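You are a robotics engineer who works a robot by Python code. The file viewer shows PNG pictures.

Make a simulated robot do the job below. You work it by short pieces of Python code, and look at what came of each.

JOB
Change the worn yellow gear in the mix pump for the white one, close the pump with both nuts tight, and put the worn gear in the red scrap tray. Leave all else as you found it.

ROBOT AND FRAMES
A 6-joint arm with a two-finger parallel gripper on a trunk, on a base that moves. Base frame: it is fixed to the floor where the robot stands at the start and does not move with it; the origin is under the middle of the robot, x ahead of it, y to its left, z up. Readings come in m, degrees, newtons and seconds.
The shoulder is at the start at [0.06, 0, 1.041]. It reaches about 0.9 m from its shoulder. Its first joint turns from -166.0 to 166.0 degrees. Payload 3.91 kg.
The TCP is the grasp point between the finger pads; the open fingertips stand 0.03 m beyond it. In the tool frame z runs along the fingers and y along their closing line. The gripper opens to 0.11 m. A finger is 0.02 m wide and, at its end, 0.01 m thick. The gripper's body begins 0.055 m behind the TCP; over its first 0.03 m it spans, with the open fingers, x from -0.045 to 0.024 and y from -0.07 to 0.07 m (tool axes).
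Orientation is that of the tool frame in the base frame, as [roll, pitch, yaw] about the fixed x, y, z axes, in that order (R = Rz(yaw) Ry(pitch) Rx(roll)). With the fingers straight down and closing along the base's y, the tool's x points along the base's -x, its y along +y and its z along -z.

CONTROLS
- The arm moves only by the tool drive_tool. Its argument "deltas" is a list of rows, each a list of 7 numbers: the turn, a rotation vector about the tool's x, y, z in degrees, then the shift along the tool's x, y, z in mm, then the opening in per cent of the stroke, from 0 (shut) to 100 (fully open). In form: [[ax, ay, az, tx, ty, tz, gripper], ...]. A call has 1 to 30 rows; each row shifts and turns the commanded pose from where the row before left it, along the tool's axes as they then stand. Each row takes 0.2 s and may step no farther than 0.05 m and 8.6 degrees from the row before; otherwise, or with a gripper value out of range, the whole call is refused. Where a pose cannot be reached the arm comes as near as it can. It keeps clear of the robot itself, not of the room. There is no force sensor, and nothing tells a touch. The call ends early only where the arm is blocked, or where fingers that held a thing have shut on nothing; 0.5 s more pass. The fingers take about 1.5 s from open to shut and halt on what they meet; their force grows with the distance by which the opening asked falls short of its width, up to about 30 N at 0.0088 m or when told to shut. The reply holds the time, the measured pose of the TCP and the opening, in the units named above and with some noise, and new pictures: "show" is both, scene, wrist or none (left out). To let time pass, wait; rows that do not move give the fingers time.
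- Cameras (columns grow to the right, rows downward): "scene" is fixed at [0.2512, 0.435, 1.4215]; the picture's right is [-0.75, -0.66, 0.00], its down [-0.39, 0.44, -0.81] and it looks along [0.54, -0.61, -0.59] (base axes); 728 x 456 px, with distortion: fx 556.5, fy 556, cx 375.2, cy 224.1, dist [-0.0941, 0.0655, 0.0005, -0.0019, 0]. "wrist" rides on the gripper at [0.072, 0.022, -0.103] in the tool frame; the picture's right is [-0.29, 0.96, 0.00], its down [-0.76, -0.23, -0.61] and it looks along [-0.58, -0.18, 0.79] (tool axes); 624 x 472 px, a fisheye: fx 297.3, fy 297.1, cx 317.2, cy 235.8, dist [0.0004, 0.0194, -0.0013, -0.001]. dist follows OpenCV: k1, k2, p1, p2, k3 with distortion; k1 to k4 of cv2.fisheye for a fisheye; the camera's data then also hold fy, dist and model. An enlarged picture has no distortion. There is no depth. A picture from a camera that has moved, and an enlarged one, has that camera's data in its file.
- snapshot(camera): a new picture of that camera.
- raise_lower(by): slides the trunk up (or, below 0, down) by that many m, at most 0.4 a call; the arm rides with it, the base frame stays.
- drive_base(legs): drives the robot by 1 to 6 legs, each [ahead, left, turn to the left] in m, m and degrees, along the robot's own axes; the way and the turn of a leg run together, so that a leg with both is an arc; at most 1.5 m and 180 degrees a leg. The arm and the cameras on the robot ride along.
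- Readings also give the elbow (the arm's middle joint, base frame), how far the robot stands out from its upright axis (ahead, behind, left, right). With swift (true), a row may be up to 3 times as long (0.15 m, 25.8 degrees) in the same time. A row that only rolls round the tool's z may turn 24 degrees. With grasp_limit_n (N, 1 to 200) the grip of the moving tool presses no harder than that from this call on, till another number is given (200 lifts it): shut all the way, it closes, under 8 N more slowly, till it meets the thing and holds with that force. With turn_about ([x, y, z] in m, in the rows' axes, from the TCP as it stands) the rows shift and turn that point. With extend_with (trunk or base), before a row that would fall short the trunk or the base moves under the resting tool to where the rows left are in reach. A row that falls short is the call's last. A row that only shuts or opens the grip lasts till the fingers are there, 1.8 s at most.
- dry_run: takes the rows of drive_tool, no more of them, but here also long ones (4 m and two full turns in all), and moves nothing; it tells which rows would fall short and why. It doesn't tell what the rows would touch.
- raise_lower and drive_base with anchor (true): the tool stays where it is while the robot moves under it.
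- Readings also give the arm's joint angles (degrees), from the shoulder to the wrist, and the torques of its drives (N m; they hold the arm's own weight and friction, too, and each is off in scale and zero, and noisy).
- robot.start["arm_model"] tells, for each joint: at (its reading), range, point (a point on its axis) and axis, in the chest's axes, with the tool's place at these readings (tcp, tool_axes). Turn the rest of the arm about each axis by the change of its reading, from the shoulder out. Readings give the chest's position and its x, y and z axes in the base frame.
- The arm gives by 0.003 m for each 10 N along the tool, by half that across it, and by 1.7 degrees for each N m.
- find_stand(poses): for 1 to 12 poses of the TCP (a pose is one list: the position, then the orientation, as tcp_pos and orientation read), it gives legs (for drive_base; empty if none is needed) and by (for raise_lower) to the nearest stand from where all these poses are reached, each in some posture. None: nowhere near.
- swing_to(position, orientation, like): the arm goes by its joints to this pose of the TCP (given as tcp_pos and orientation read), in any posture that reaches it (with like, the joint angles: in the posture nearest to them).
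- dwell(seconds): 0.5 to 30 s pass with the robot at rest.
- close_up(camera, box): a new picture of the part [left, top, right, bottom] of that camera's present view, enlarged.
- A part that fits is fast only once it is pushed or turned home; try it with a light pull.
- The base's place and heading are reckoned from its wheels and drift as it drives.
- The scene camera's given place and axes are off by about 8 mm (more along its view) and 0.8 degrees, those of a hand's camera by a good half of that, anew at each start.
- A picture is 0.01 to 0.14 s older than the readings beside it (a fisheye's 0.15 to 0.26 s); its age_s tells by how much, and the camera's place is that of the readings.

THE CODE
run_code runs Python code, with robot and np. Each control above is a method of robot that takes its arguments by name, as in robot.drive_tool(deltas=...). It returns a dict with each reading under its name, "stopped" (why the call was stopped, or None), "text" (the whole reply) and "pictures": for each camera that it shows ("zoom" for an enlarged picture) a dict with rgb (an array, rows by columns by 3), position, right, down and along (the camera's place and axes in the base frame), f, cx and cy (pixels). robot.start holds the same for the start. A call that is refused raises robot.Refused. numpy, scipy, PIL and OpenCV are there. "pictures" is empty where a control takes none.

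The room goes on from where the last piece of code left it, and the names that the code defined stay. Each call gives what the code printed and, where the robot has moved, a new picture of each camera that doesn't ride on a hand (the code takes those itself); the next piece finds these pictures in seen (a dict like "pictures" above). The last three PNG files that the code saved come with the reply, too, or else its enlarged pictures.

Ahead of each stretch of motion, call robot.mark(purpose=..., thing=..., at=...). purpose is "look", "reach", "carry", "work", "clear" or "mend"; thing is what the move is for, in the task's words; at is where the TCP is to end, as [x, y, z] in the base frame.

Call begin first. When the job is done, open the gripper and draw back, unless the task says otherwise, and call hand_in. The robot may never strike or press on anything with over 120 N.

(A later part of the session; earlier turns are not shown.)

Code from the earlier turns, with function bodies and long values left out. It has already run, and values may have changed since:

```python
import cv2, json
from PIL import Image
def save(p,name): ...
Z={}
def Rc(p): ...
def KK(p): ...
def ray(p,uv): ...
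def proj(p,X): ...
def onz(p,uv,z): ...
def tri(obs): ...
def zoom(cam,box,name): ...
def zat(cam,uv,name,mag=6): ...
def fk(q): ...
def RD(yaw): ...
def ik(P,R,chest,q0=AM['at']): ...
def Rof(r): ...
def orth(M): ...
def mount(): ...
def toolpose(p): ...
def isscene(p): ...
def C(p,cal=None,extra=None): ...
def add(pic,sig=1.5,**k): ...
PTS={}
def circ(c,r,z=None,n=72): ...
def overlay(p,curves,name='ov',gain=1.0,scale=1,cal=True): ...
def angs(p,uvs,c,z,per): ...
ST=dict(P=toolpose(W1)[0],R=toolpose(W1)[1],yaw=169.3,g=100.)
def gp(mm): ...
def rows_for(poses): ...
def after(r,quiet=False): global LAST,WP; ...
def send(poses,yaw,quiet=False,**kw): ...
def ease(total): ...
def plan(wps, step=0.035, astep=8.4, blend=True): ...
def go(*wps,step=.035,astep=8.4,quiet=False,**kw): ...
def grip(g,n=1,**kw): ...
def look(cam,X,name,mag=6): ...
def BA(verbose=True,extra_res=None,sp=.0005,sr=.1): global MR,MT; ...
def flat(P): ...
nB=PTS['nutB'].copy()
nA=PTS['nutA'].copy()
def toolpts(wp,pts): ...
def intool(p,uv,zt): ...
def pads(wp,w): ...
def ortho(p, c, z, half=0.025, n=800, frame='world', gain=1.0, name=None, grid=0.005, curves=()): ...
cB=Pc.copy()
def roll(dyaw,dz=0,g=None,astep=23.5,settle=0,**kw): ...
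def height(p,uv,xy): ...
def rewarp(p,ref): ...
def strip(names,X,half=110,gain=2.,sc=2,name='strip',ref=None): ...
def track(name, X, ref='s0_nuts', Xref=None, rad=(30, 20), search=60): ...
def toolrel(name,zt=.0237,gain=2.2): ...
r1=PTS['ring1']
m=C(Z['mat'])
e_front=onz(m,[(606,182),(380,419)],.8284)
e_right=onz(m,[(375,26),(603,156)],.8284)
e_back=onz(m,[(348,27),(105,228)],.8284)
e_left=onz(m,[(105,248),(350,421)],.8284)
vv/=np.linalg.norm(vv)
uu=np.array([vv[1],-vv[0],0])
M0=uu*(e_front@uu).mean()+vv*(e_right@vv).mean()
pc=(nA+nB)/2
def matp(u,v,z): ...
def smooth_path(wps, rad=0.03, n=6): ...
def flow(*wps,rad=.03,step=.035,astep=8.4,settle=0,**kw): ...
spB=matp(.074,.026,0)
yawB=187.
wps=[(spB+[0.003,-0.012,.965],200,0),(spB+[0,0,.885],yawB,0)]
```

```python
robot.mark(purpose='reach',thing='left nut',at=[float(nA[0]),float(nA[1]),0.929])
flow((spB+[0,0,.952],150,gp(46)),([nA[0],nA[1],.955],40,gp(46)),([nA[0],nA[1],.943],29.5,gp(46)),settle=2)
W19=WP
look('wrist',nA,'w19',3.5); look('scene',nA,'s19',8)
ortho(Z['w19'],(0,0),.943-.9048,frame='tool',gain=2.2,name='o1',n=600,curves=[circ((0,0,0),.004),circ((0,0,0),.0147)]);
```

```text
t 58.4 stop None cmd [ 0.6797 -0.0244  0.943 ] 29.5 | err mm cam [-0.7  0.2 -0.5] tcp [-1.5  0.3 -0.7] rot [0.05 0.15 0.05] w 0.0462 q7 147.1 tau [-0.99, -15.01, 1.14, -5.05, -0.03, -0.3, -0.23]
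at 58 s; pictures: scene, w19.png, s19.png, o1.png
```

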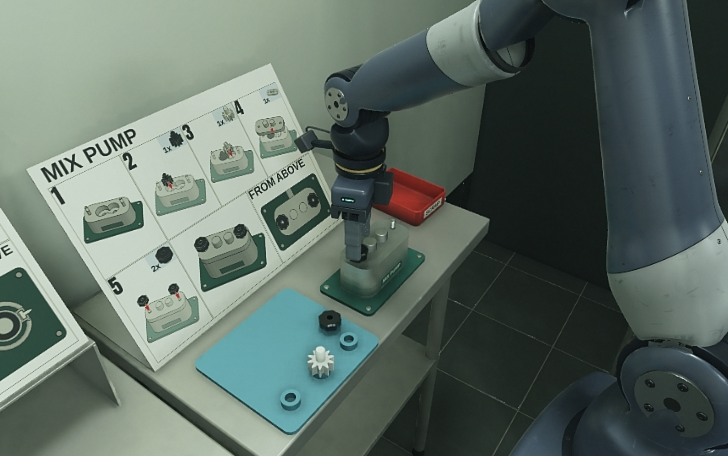

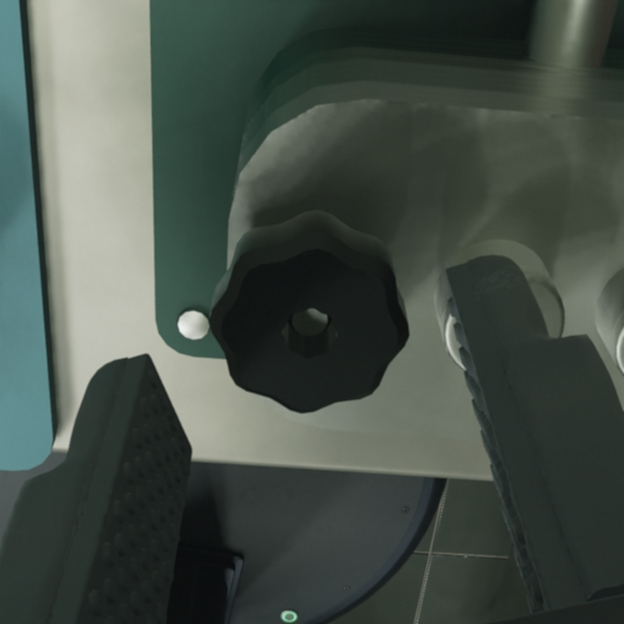

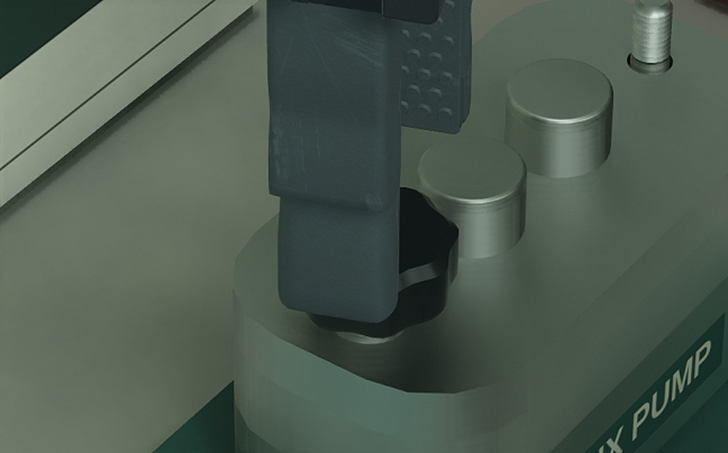

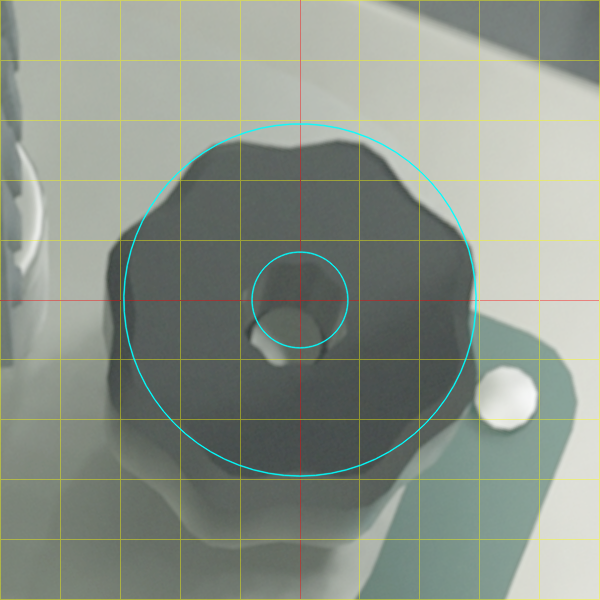

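```python
cA=ST['P']+ST['R']@np.array([.0009,.0003,0]); cA[2]=.9287; print(cA)
go((cA,29.5,gp(40)),step=.012,quiet=True)
r=grip(0); assert abs(r['grip_width']-.0292)<.001
robot.mark(purpose='work',thing='left nut',at=cA.tolist())
r=roll(305,dz=.0008,settle=0)
look('scene',nA,'sA0',8); track('sA0',nA,Xref=nA)
assert abs(r['grip_width']-.0292)<.001
grip(gp(42),quiet=True)
roll(-315,dz=0.9286-ST['P'][2],quiet=True)
r=grip(0); assert abs(r['grip_width']-.0292)<.001
r=roll(315,dz=.0013,settle=0)
look('scene',nA,'sA1',8); track('sA1',nA,Xref=nA)
toolrel('w20')
strip(['s0_nuts','sA0','sA1'],nA-[0,0,.005])
```

```text
[ 0.6806 -0.0242  0.9287]
t 60.0 stop None cmd [ 0.6806 -0.0242  0.9287] 29.5 | err mm cam [-0.3  0.2 -1.7] tcp [-0.5  0.4 -0.2] rot [-0.31  0.21  0.18] w 0.0292 q7 147.5 tau [-2.13, -14.08, 1.0, -4.01, 0.39, -0.01, -0.02]
t 63.4 stop None cmd [ 0.6806 -0.0242  0.9295] 334.5 | err mm cam [-1.9  1.2 -1.3] tcp [ 0.1  1.2 -0.1] rot [-0.1   0.12  0.49] w 0.0291 q7 -158.0 tau [-1.0, -13.01, 0.68, -5.03, 0.1, -0.58, -0.31]
sA0 rise mm 0.28 side px [0.7 0. ] score 0.69
t 68.1 stop None cmd [ 0.6806 -0.0242  0.9286] 19.5 | err mm cam [-0.4  1.2 -0.1] tcp [-0.7  0.2 -0.5] rot [-0.38  0.11 -0.02] w 0.0292 q7 157.5 tau [-0.24, -14.35, 0.37, -5.47, -0.11, -0.66, -0.13]
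t 71.5 stop None cmd [ 0.6806 -0.0242  0.9299] 334.5 | err mm cam [ 0.6  2.1 -1. ] tcp [ 1.3 -0.1 -1. ] rot [0.01 0.3  0.17] w 0.0291 q7 -158.0 tau [0.57, -14.79, 0.39, -5.34, -0.45, -0.83, -0.24]
sA1 rise mm 1.32 side px [0.7 0. ] score 0.68
px per mm of height [-0.1108  8.3838]
at 71 s; pictures: scene, w20.png, o_w20.png, strip.png
```

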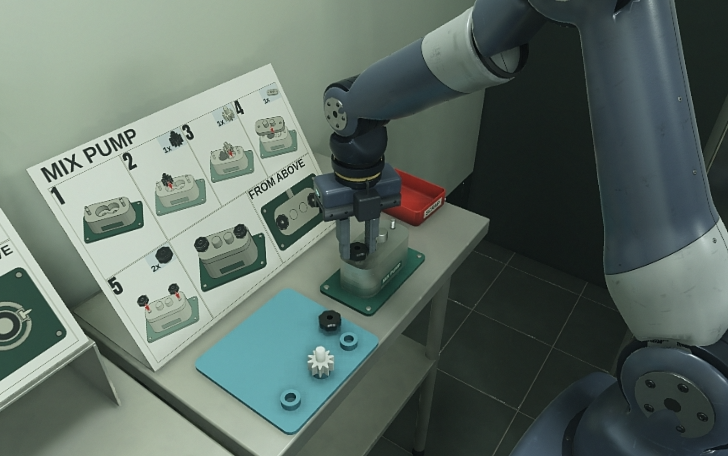

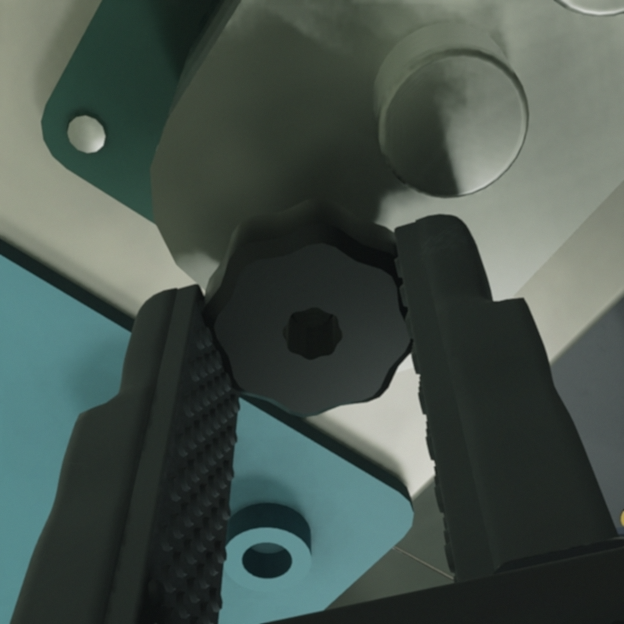

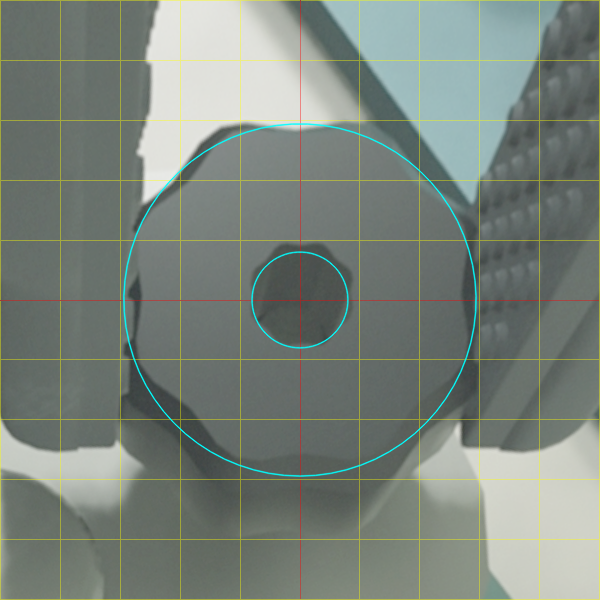

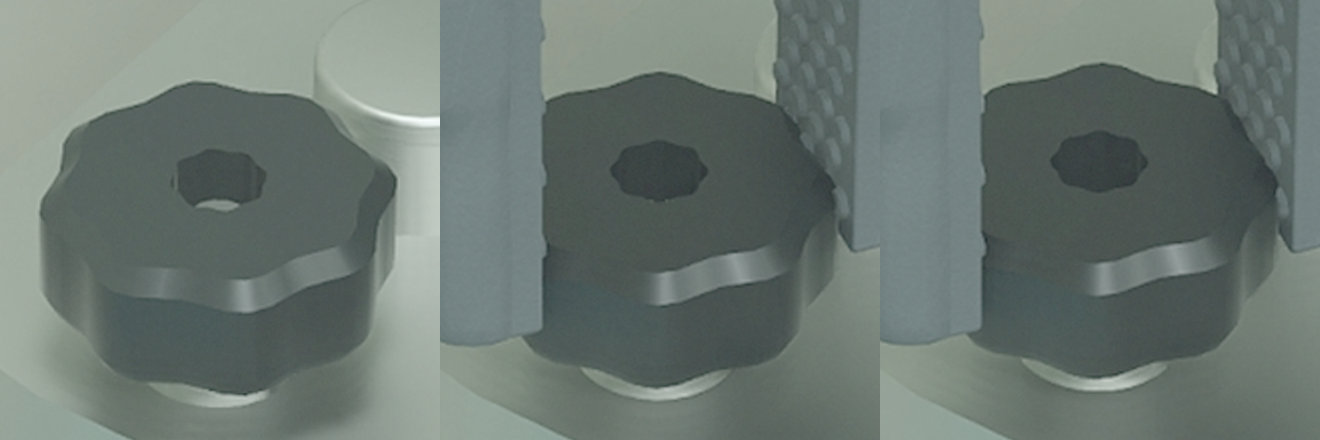

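```python
prev=.00132; turnedA=620
for k in range(3):
    grip(gp(42),quiet=True)
    roll(-315,dz=0.9286+max(0,prev-.0025)-ST['P'][2],quiet=True)
    r=grip(0,quiet=True)
    assert abs(r['grip_width']-.0292)<.001, r['grip_width']
    r=roll(315,dz=.0034 if k==2 else .0013); turnedA+=315
    look('scene',nA,f'sA{k+2}',8); h=track(f'sA{k+2}',nA,Xref=nA)
    d=h-prev; prev=h
    if abs(d-.00109)>.0004 or r['stopped']: break
toolrel('w21',zt=.02)
strip(['sA1',f'sA{k+2}'],nA-[0,0,.005]); print(k,turnedA)
```

```text
t 79.9 stop None cmd [ 0.6806 -0.0242  0.9299] 334.5 | err mm cam [-0.5  1.3 -1.3] tcp [ 1.1  0.6 -0.6] rot [-0.05  0.19  0.09] w 0.0289 q7 -157.7 tau [0.31, -14.58, 0.66, -4.49, -0.11, -0.17, -0.22]
sA2 rise mm 2.38 side px [0.6 0. ] score 0.68
t 88.4 stop None cmd [ 0.6806 -0.0242  0.9299] 334.5 | err mm cam [-0.5 -0.1  0.1] tcp [-0.1  0.5 -0.4] rot [-0.3   0.07  0.29] w 0.0291 q7 -157.6 tau [-0.83, -13.45, 0.47, -3.2, 0.23, 0.09, -0.2]
sA3 rise mm 3.44 side px [0.4 0. ] score 0.67
t 96.5 stop None cmd [ 0.6806 -0.0242  0.9329] 334.5 | err mm cam [-0.2  0.5 -2.9] tcp [-1.3  1.2 -1.8] rot [-0.18  0.22  0.11] w 0.0289 q7 -157.7 tau [0.36, -14.69, 0.62, -4.92, -0.04, -0.12, -0.19]
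sA4 rise mm 4.4 side px [-0.4 -0. ] score 0.67
px per mm of height [-0.1108  8.3838]
2 1565
at 96 s; pictures: scene, w21.png, o_w21.png, strip.png
```

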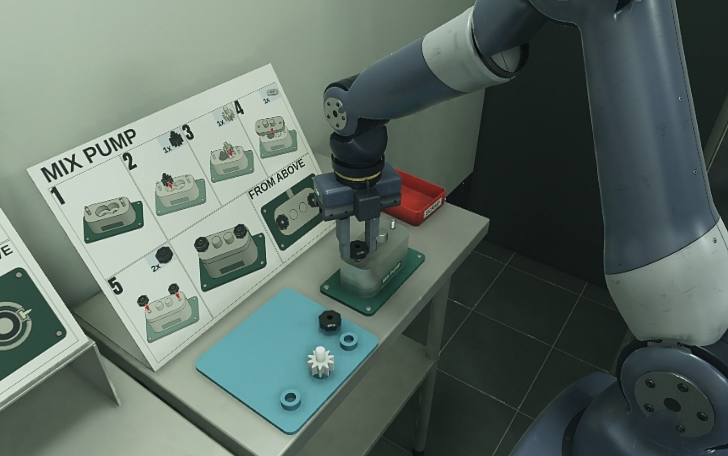

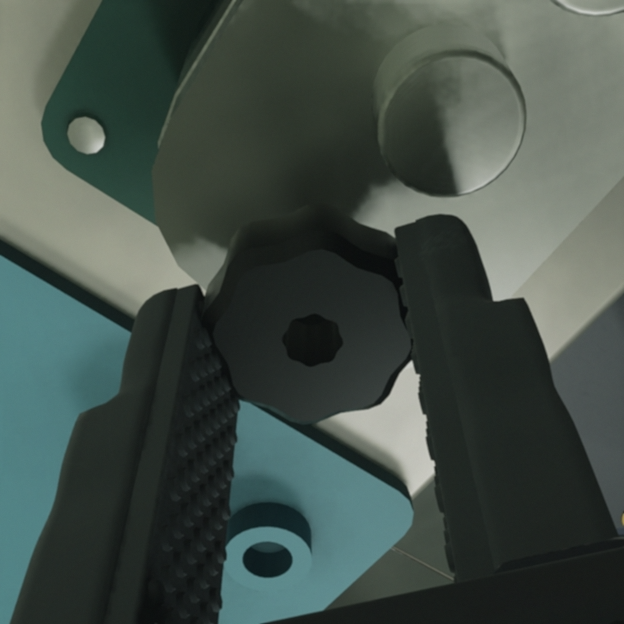

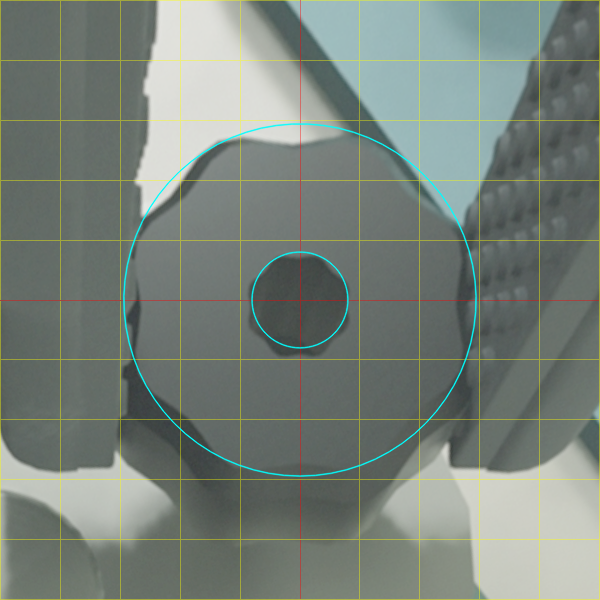

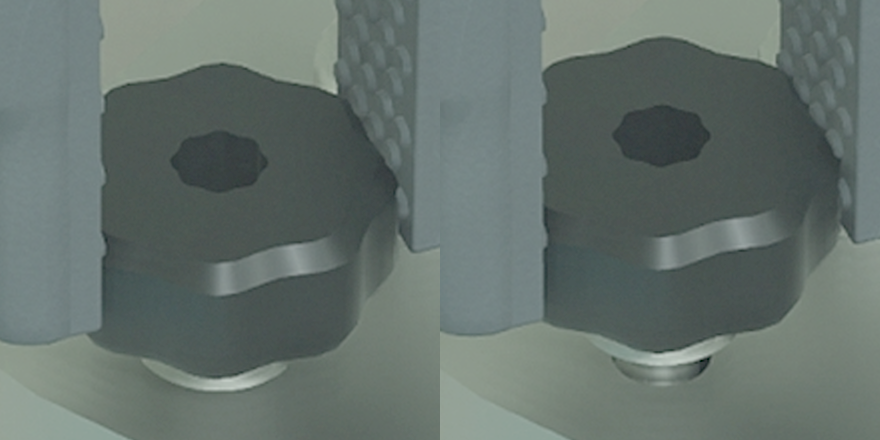

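```python
spA=matp(.140,.024,0); print(spA)
robot.mark(purpose='carry',thing='left nut',at=[float(spA[0]),float(spA[1]),0.869])
r=send([(ST['P']+[0,0,dz],ST['R'],0) for dz in (.002,.0035)],ST['yaw'])
look('scene',nA,'s22',8); h=track('s22',nA,Xref=nA)
if h>.0056:
    r=send([(ST['P']+[0,0,dz],ST['R'],0) for dz in (.004,.010,.018,.024)],ST['yaw'])
    look('scene',nA,'s23',8)
    toolrel('w23',zt=.0212)
```

```text
[0.718  0.0678 0.    ]
t 97.3 stop None cmd [ 0.6806 -0.0242  0.9364] 334.5 | err mm cam [ 0.5 -0.4 -3.6] tcp [-0.3  1.1 -3.2] rot [-0.27  0.33 -0.07] w 0.0289 q7 -157.5 tau [-0.56, -14.41, 0.63, -5.36, -0.04, -0.25, -0.17]
s22 rise mm 7.38 side px [-0.4 -0. ] score 0.68
t 98.3 stop None cmd [ 0.6806 -0.0242  0.9604] 334.5 | err mm cam [-1.2 -1.2 -3.1] tcp [-0.1 -0.7 -1.9] rot [-0.24  0.15 -0.16] w 0.0289 q7 -157.6 tau [-0.78, -14.26, 0.65, -5.54, 0.03, -0.15, -0.18]
at 98 s; pictures: scene, s23.png, w23.png, o_w23.png
```

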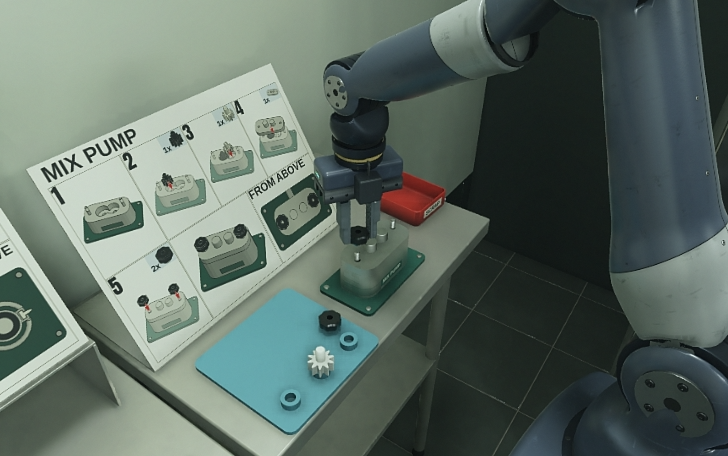

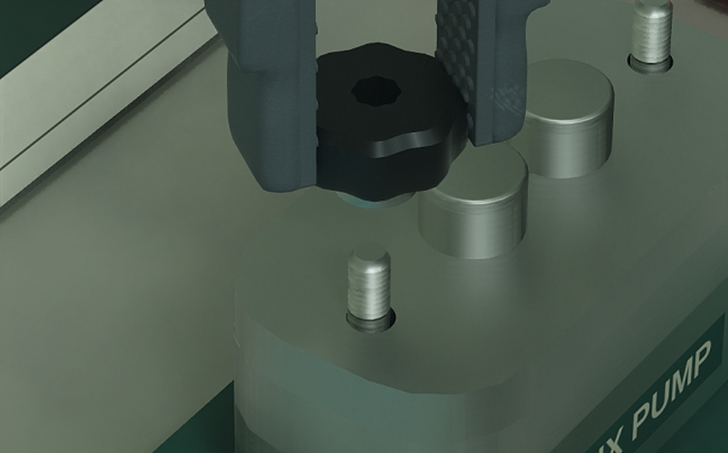

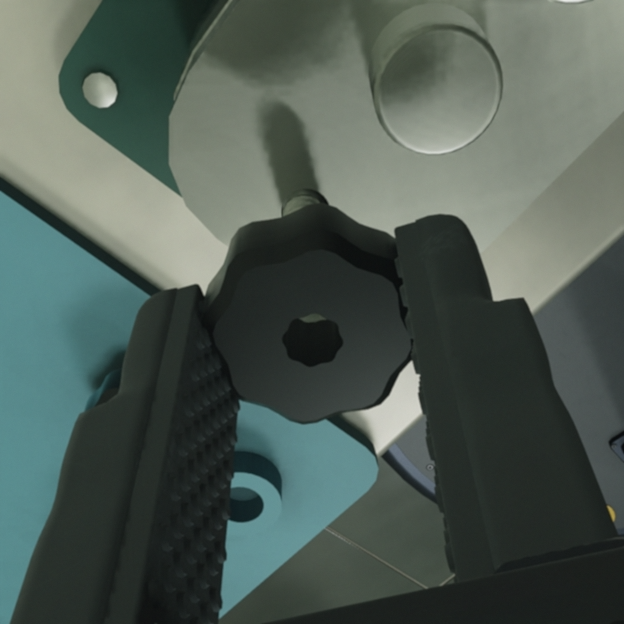

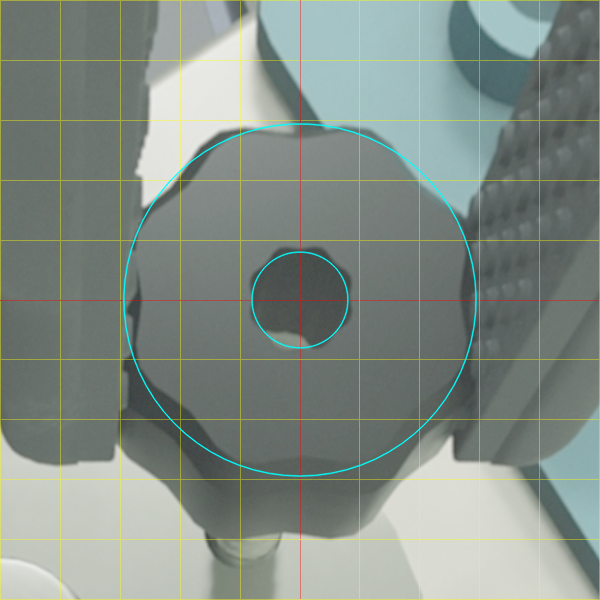

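```python
yawA=300.
flow((spA+[-.002,-.006,.955],308,0),(spA+[0,0,.885],yawA,0),quiet=True)
send([(spA+[0,0,z],ST['R'],0) for z in (.877,.872,.8696,.8696)],ST['yaw'])
look('scene',spA+[0,0,.85],'s24',7)
grip(gp(46),n=1)
look('scene',spA+[0,0,.85],'s25',7)
W25=WP; toolrel('w25',zt=.0212)
strip(['s24','s25'],spA+[0,0,.845])
look('scene',pc-[0,0,.03],'s25_pump',6)
```

```text
t 100.8 stop None cmd [0.718  0.0678 0.8696] 300.0 | err mm cam [ 0.5  0.5 -1.8] tcp [-0.2  1.  -1.5] rot [-0.18 -0.02  0.3 ] w 0.0289 q7 -112.6 tau [-1.24, -16.44, 0.79, -4.16, 0.09, -0.37, -0.17]
t 101.6 stop None cmd [0.718  0.0678 0.8696] 300.0 | err mm cam [-0.2  1.  -2.3] tcp [ 0.3 -0.1 -1.2] rot [-0.12 -0.02  0.12] w 0.046 q7 -112.3 tau [-0.67, -17.84, 0.49, -4.64, 0.03, -0.21, -0.14]
px per mm of height [0.545  6.8369]
at 102 s; pictures: scene, o_w25.png, strip.png, s25_pump.png
```

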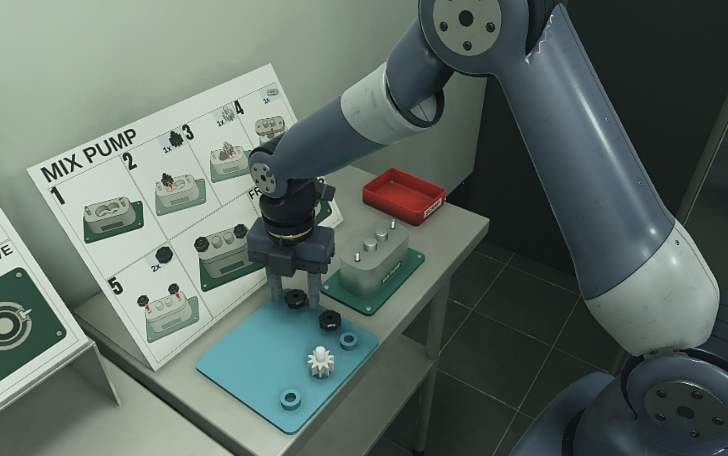

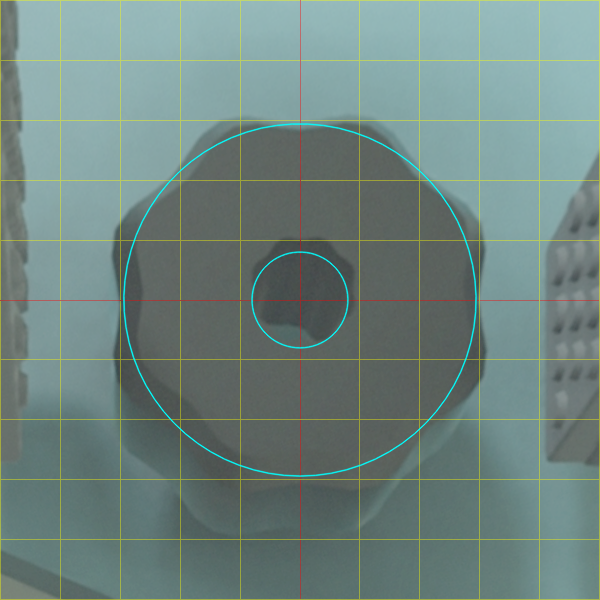

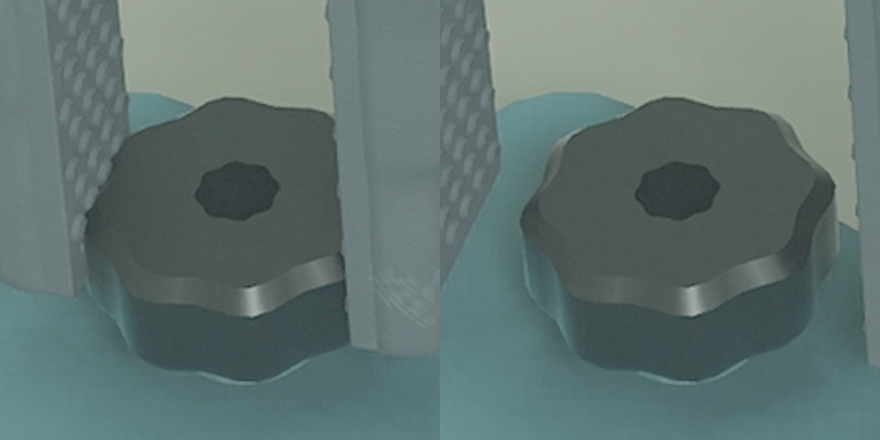

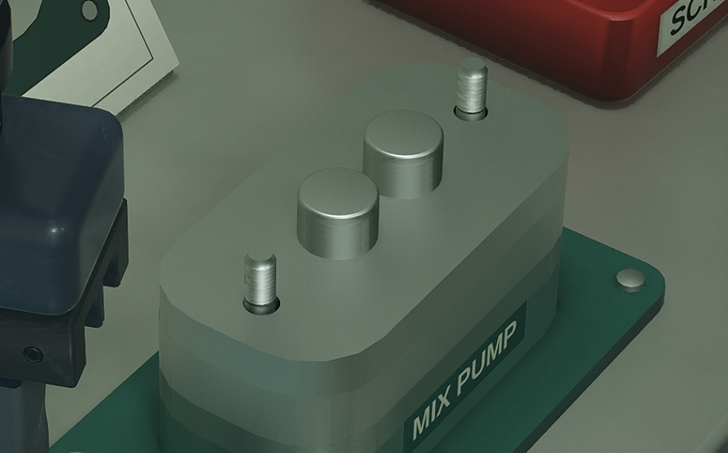

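```python
pv=(nA-nB); pv[2]=0; pv/=np.linalg.norm(pv); pu=np.array([pv[1],-pv[0],0]); pyaw=np.degrees(np.arctan2(pu[1],pu[0])); print(pc,pyaw)
p=look('scene',pc-pu*.03+pv*.02-[0,0,.04],'s25_side',7)
def enh(im,s=12,k=6):
    g=im.astype(np.float32); g=cv2.GaussianBlur(g,(0,0),.8); return np.clip(128+k*(g-cv2.GaussianBlur(g,(0,0),s)),0,255).astype(np.uint8)
n=1200;m_=600
a=np.linspace(.075,-.075,n); z=np.linspace(.895,.82,m_); A,Zz=np.meshgrid(a,z)
X=np.array([pc[0],pc[1],0])-pu*.0312+A.reshape(-1,1)*pv+Zz.reshape(-1,1)*np.array([0,0,1.])
uv=proj(C(p),X).reshape(m_,n,2).astype(np.float32)
im=enh(cv2.remap(p['rgb'],uv[...,0],uv[...,1],cv2.INTER_CUBIC),20,8)
for zz in np.arange(.83,.895,.005):
    v=int((.895-zz)/.075*(m_-1)); cv2.line(im,(0,v),(60,v),(255,0,0),1); cv2.putText(im,'%.3f'%zz,(62,v+4),0,.4,(255,0,0),1)
Image.fromarray(im).save('side.png')
zat('scene',(228,255),'bd',8);
```

```text
[ 0.6865 -0.0726  0.9048] 8.038446322155341
at 102 s; pictures: s25_side.png, side.png, bd.png
```

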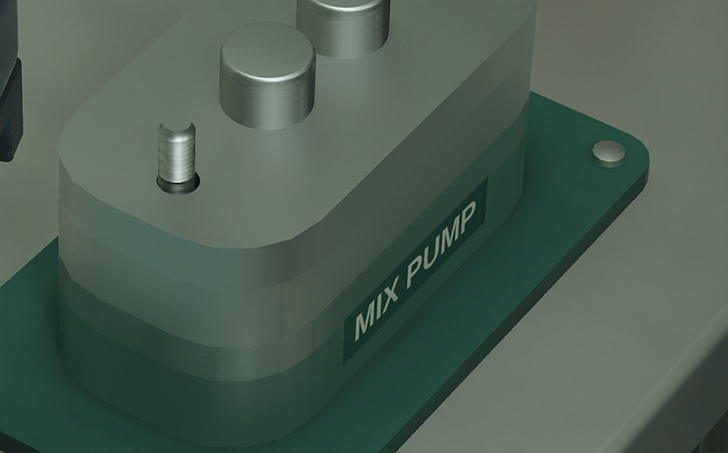

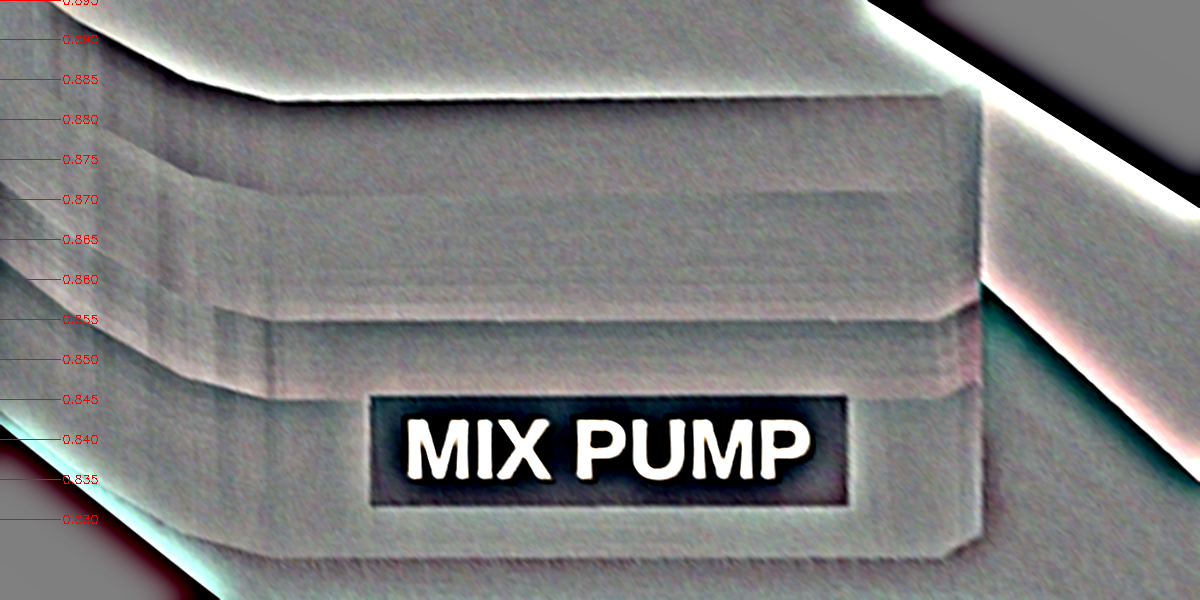

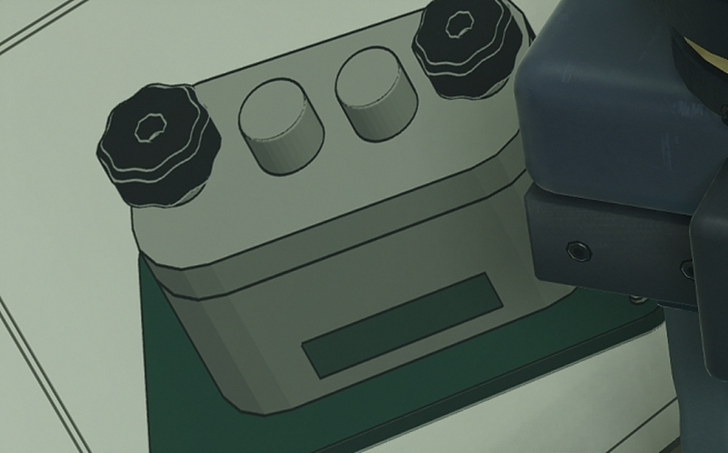

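```python
cC=(cA+cB)/2; cC[2]=.9058; yawC=270+8.1
robot.mark(purpose='reach',thing='pump cover',at=cC.tolist())
flow((spA+[0,0,.95],297,gp(52)),([cC[0],cC[1],.95],yawC,gp(80)),([cC[0],cC[1],.915],yawC,gp(80)),quiet=True,step=.03)
send([(np.r_[cC[:2],z],ST['R'],gp(80)) for z in (.909,.9058,.9058)],ST['yaw'])
W26=WP; save(WP,'w26.png')
look('scene',pc-[0,0,.02],'s26',6)
zoom('wrist',[215,60,435,280],'w26')
ortho(Z['w26'],(.02,0),.021,frame='tool',half=.05,gain=1.5,name='o1',n=900,curves=[circ((.0486,0,0),.005)]);
```

```text
t 104.7 stop None cmd [ 0.6871 -0.0722  0.9058] 278.1 | err mm cam [-0.2  1.7 -0.8] tcp [ 1.6  2.6 -1.5] rot [-0.1   0.35  0.12] w 0.0804 q7 -107.2 tau [0.47, -15.8, 0.56, -4.47, 0.03, -0.25, -0.25]
at 105 s; pictures: scene, s26.png, w26.png, o1.png
```

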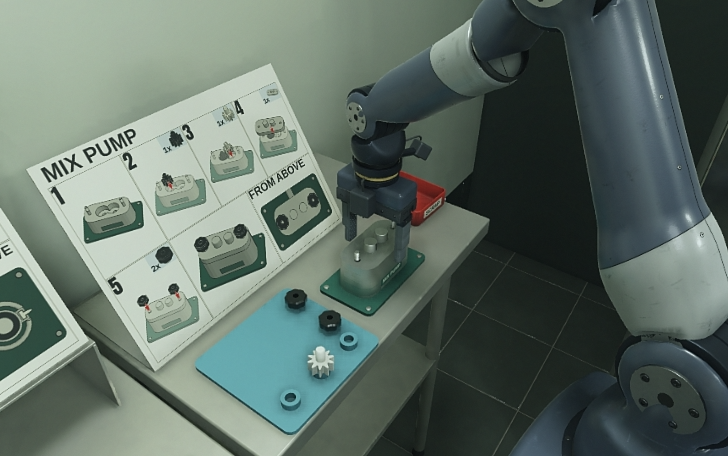

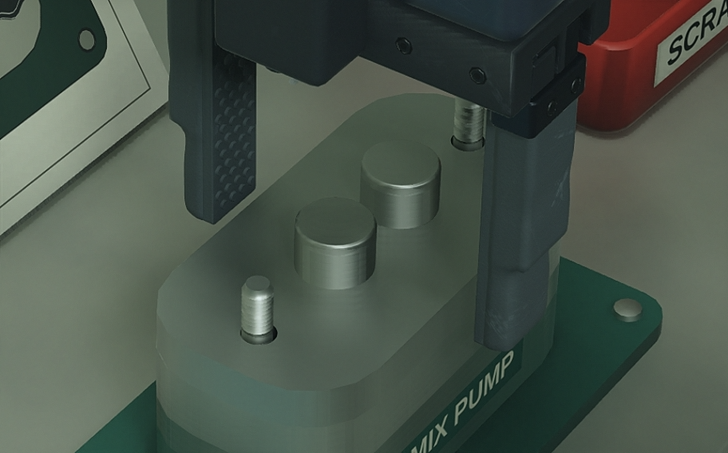

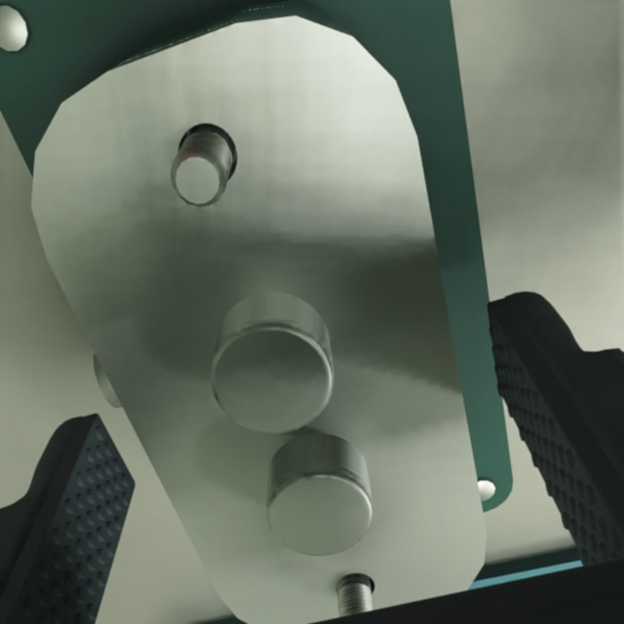

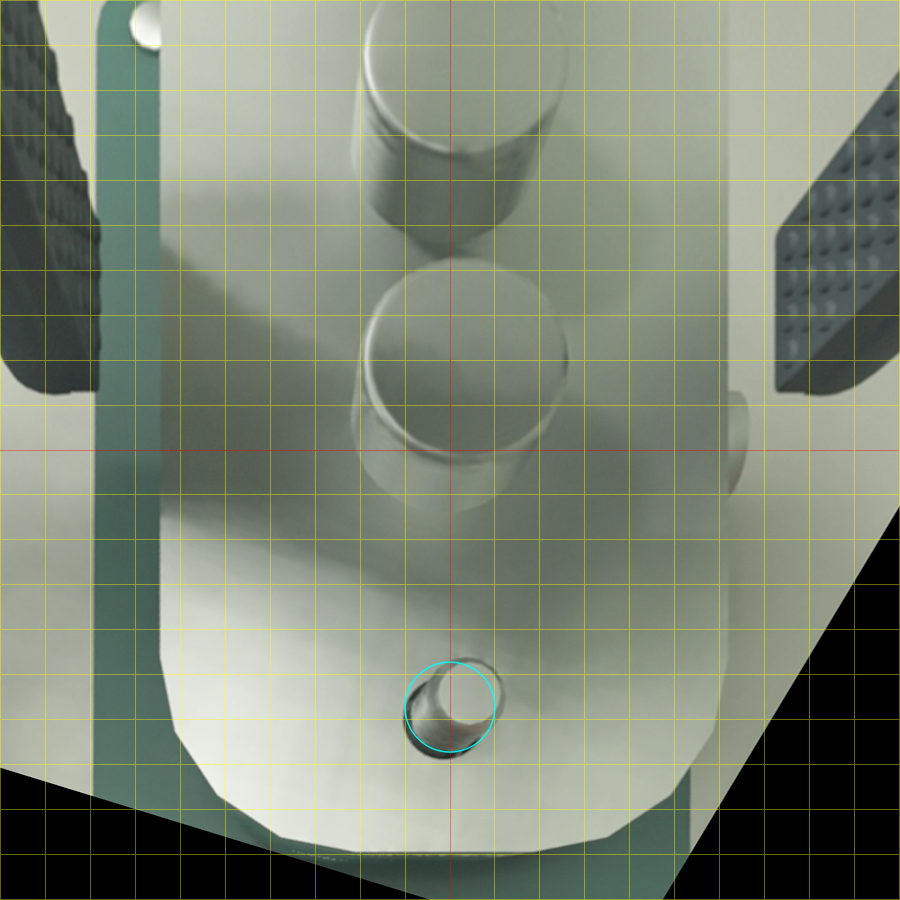

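```python
tp=toolpts(W26,[(-.01,-.04,.03),(.01,-.04,.03)]); print(tp, height(Z['s26'],(215,225),tp[0]),height(Z['s26'],(256,190),tp[1]))
Pc=ST['P']+ST['R']@np.array([0,0.0005,0])
r=send([(Pc,ST['R'],gp(70)),(Pc,ST['R'],0)],ST['yaw']); cC=Pc.copy()
W27=WP; zoom('wrist',[215,60,435,280],'w27'); look('scene',pc-[0,0,.02],'s27',6)
spC=matp(.128,.122,0); print(spC)
robot.mark(purpose='carry',thing='pump cover',at=[float(spC[0]),float(spC[1]),0.862])
assert .058<r['grip_width']<.066
r=send([(cC+[0,0,dz],ST['R'],0) for dz in (.002,.005,.009,.012)],ST['yaw'])
zoom('wrist',[215,60,435,280],'w28'); look('scene',pc-[0,0,.02],'s28',6)
```

```text
[[ 0.7249 -0.055   0.8747]
 [ 0.7277 -0.0747  0.8748]] (np.float64(0.87536), array([-2.6, -0. ])) (np.float64(0.87438), array([0.2, 0. ]))
t 106.1 stop None cmd [ 0.6866 -0.0723  0.9058] 278.1 | err mm cam [-0.8  1.2 -0.8] tcp [ 0.5 -0.   0.3] rot [-0.05  0.4  -0.03] w 0.0636 q7 -107.3 tau [0.02, -16.27, 0.64, -5.4, -0.15, -0.28, -0.06]
[0.6959 0.164  0.    ]
t 107.3 stop None cmd [ 0.6866 -0.0723  0.9178] 278.1 | err mm cam [ 0.   1.1 -2.1] tcp [ 1.   1.3 -0.6] rot [0.05 0.25 0.15] w 0.0636 q7 -107.4 tau [-0.59, -18.56, 0.43, -6.81, 0.01, -0.15, -0.18]
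at 107 s; pictures: scene, s27.png, w28.png, s28.png
```

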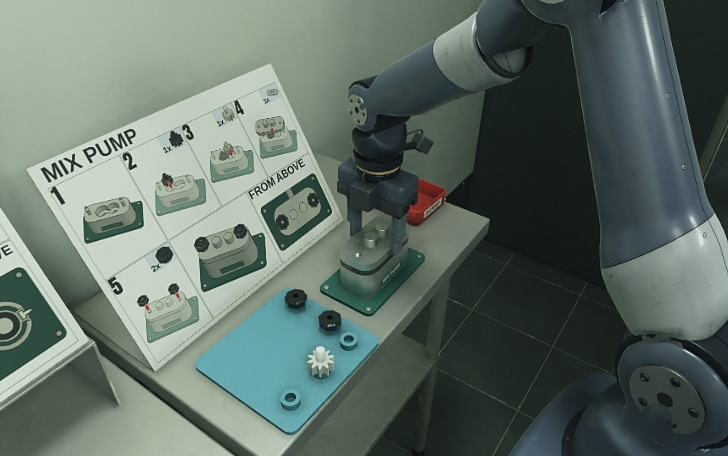

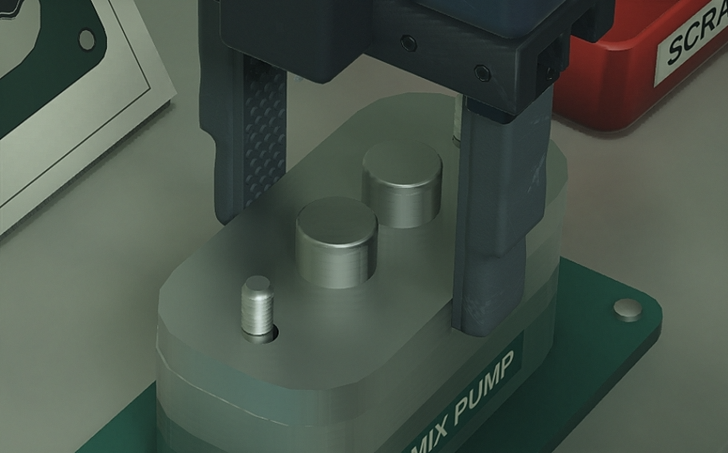

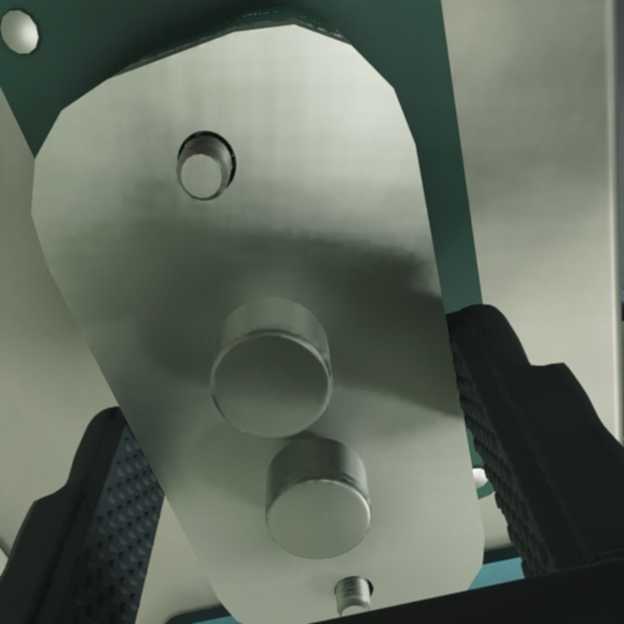

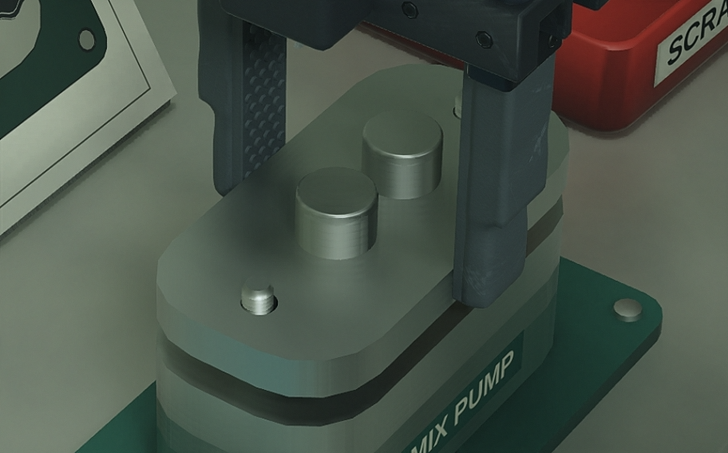

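```python
r=send([(cC+[0,0,dz],ST['R'],0) for dz in (.017,.024,.032,.042,.050,.050)],ST['yaw'])
W29=WP; zoom('wrist',[215,60,435,280],'w29'); look('scene',pc-[0,0,.01],'s29',5)
```

```text
t 108.6 stop None cmd [ 0.6866 -0.0723  0.9558] 278.1 | err mm cam [ 0.4  1.2 -3.7] tcp [ 0.1  0.8 -1.5] rot [-0.06  0.2   0.19] w 0.0636 q7 -107.3 tau [-0.43, -17.57, 0.94, -7.11, 0.05, -0.16, -0.2]
at 109 s; pictures: scene, w29.png, s29.png
```

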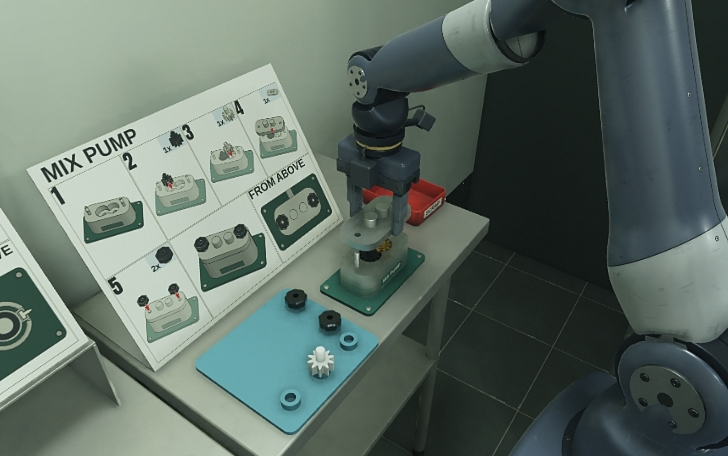

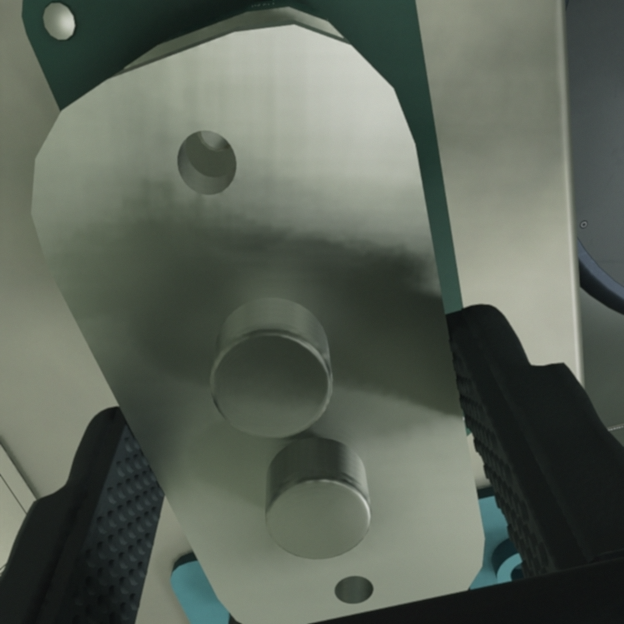

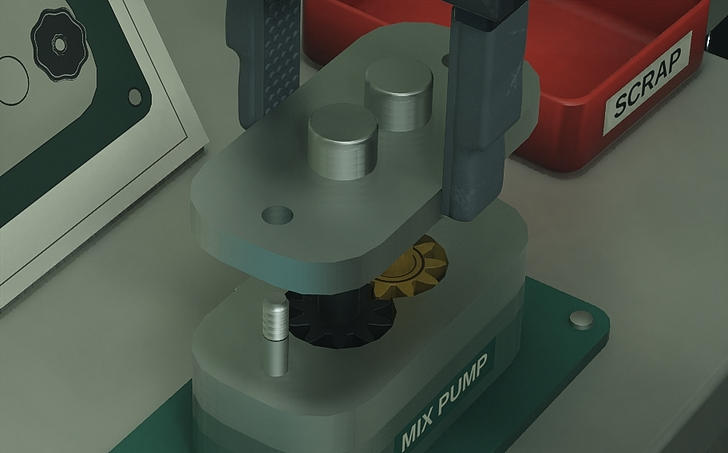

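```python
spC=matp(.128,.119,0)
flow((spC+[0,-.004,.956],yawC,0),(spC+[0,0,.878],yawC,0),quiet=True,step=.03,rad=.04)
send([(spC+[0,0,z],ST['R'],0) for z in (.870,.8645,.8616,.8616)],ST['yaw'])
look('scene',spC+[0,0,.84],'s30',5)
grip(gp(80),n=1)
W31=WP; zoom('wrist',[215,60,435,280],'w31')
look('scene',spC+[0,0,.84],'s31',5)
look('scene',np.r_[pc[:2],.878],'s31_gears',9)
```

```text
t 112.7 stop None cmd [0.6962 0.161  0.8616] 278.1 | err mm cam [-0.3  0.2 -1.5] tcp [ 0.2  0.5 -0.6] rot [0.03 0.38 0.12] w 0.0636 q7 -79.5 tau [-0.31, -20.72, 0.44, -5.83, 0.01, -0.35, -0.13]
t 113.5 stop None cmd [0.6962 0.161  0.8616] 278.1 | err mm cam [-0.6 -0.1 -1.6] tcp [ 0.   0.1 -0.7] rot [-0.05  0.37  0.09] w 0.0798 q7 -79.4 tau [-0.61, -17.37, 0.4, -4.47, 0.06, -0.15, -0.17]
at 114 s; pictures: scene, w31.png, s31.png, s31_gears.png
```

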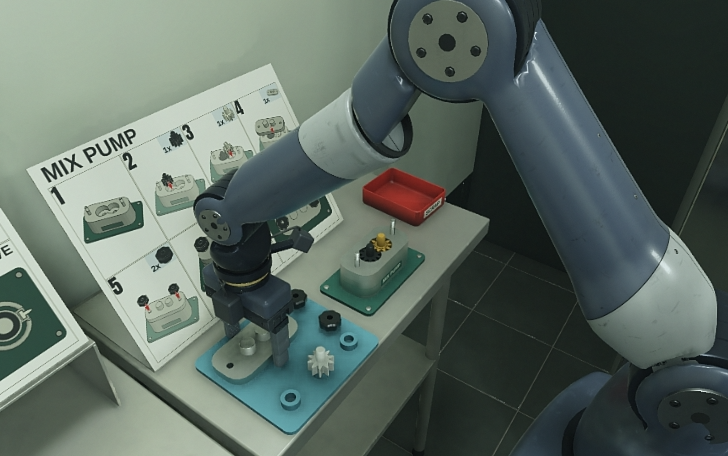

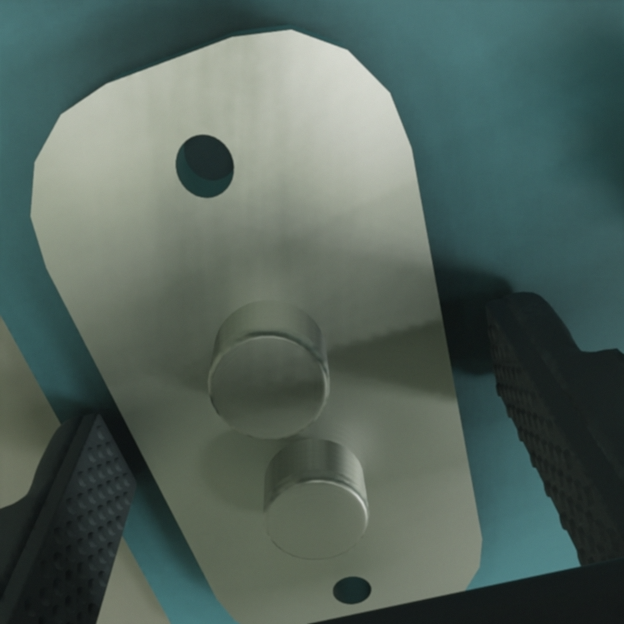

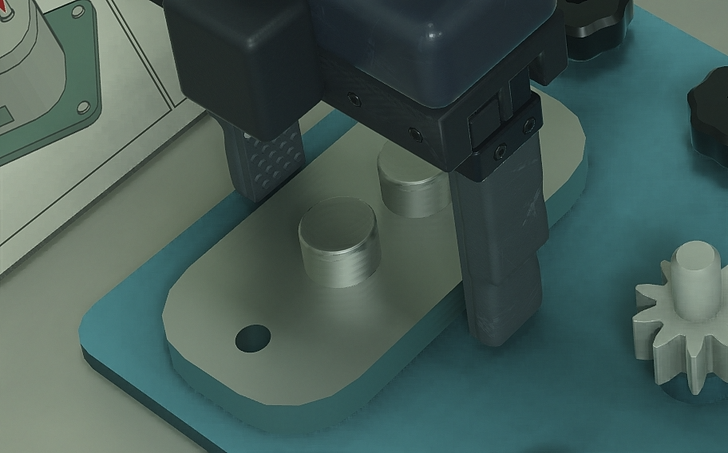

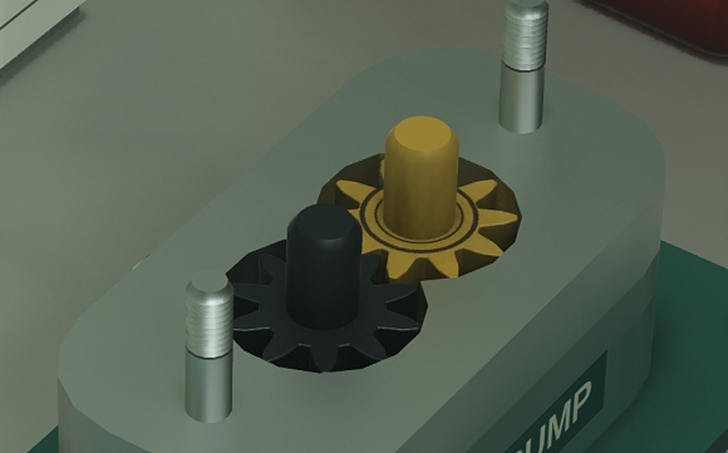

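```python
gY=np.r_[PTS['bossB'][:2],.8723]; gK=np.r_[PTS['bossA'][:2],.8723]
print('yellow top',height(Z['s31_gears'],(423,133),gY),'black top',height(Z['s31_gears'],(324,222),gK))
cY=cB+(cA-cB)*(33.6/97.2); cY[2]=.9073; print(cY)
robot.mark(purpose='reach',thing='worn yellow gear',at=cY.tolist())
flow((spC+[0,0,.90],yawC,gp(80)),(spC+[0,-.03,.955],yawC,gp(70)),([cY[0],cY[1],.955],yawC,gp(32)),([cY[0],cY[1]-.0007,.927],yawC,gp(30)),settle=2,step=.03)
W32=WP; zoom('wrist',[235,90,405,260],'w32'); look('scene',np.r_[pc[:2],.878],'s32',9)
zt=.926-.8723
ortho(Z['w32'],(0,0),zt,frame='tool',half=.055,gain=1.8,name='o1',n=1100,curves=[circ((0,0,0),.018),circ((-.03,0,0),.018),circ((.0336,0,0),.004)]);
```

```text
yellow top (np.float64(0.89017), array([-1.9, -0.1])) black top (np.float64(0.88996), array([-0.1, -0. ]))
[ 0.6891 -0.087   0.9073]
t 117.4 stop None cmd [ 0.6891 -0.0877  0.927 ] 278.1 | err mm cam [ 0.2 -1.2 -4. ] tcp [ 1.2 -1.1 -4. ] rot [ 0.14 -0.02  0.13] w 0.0315 q7 -109.7 tau [-0.65, -15.82, 0.79, -5.32, 0.05, -0.11, -0.1]
at 117 s; pictures: scene, w32.png, s32.png, o1.png
```

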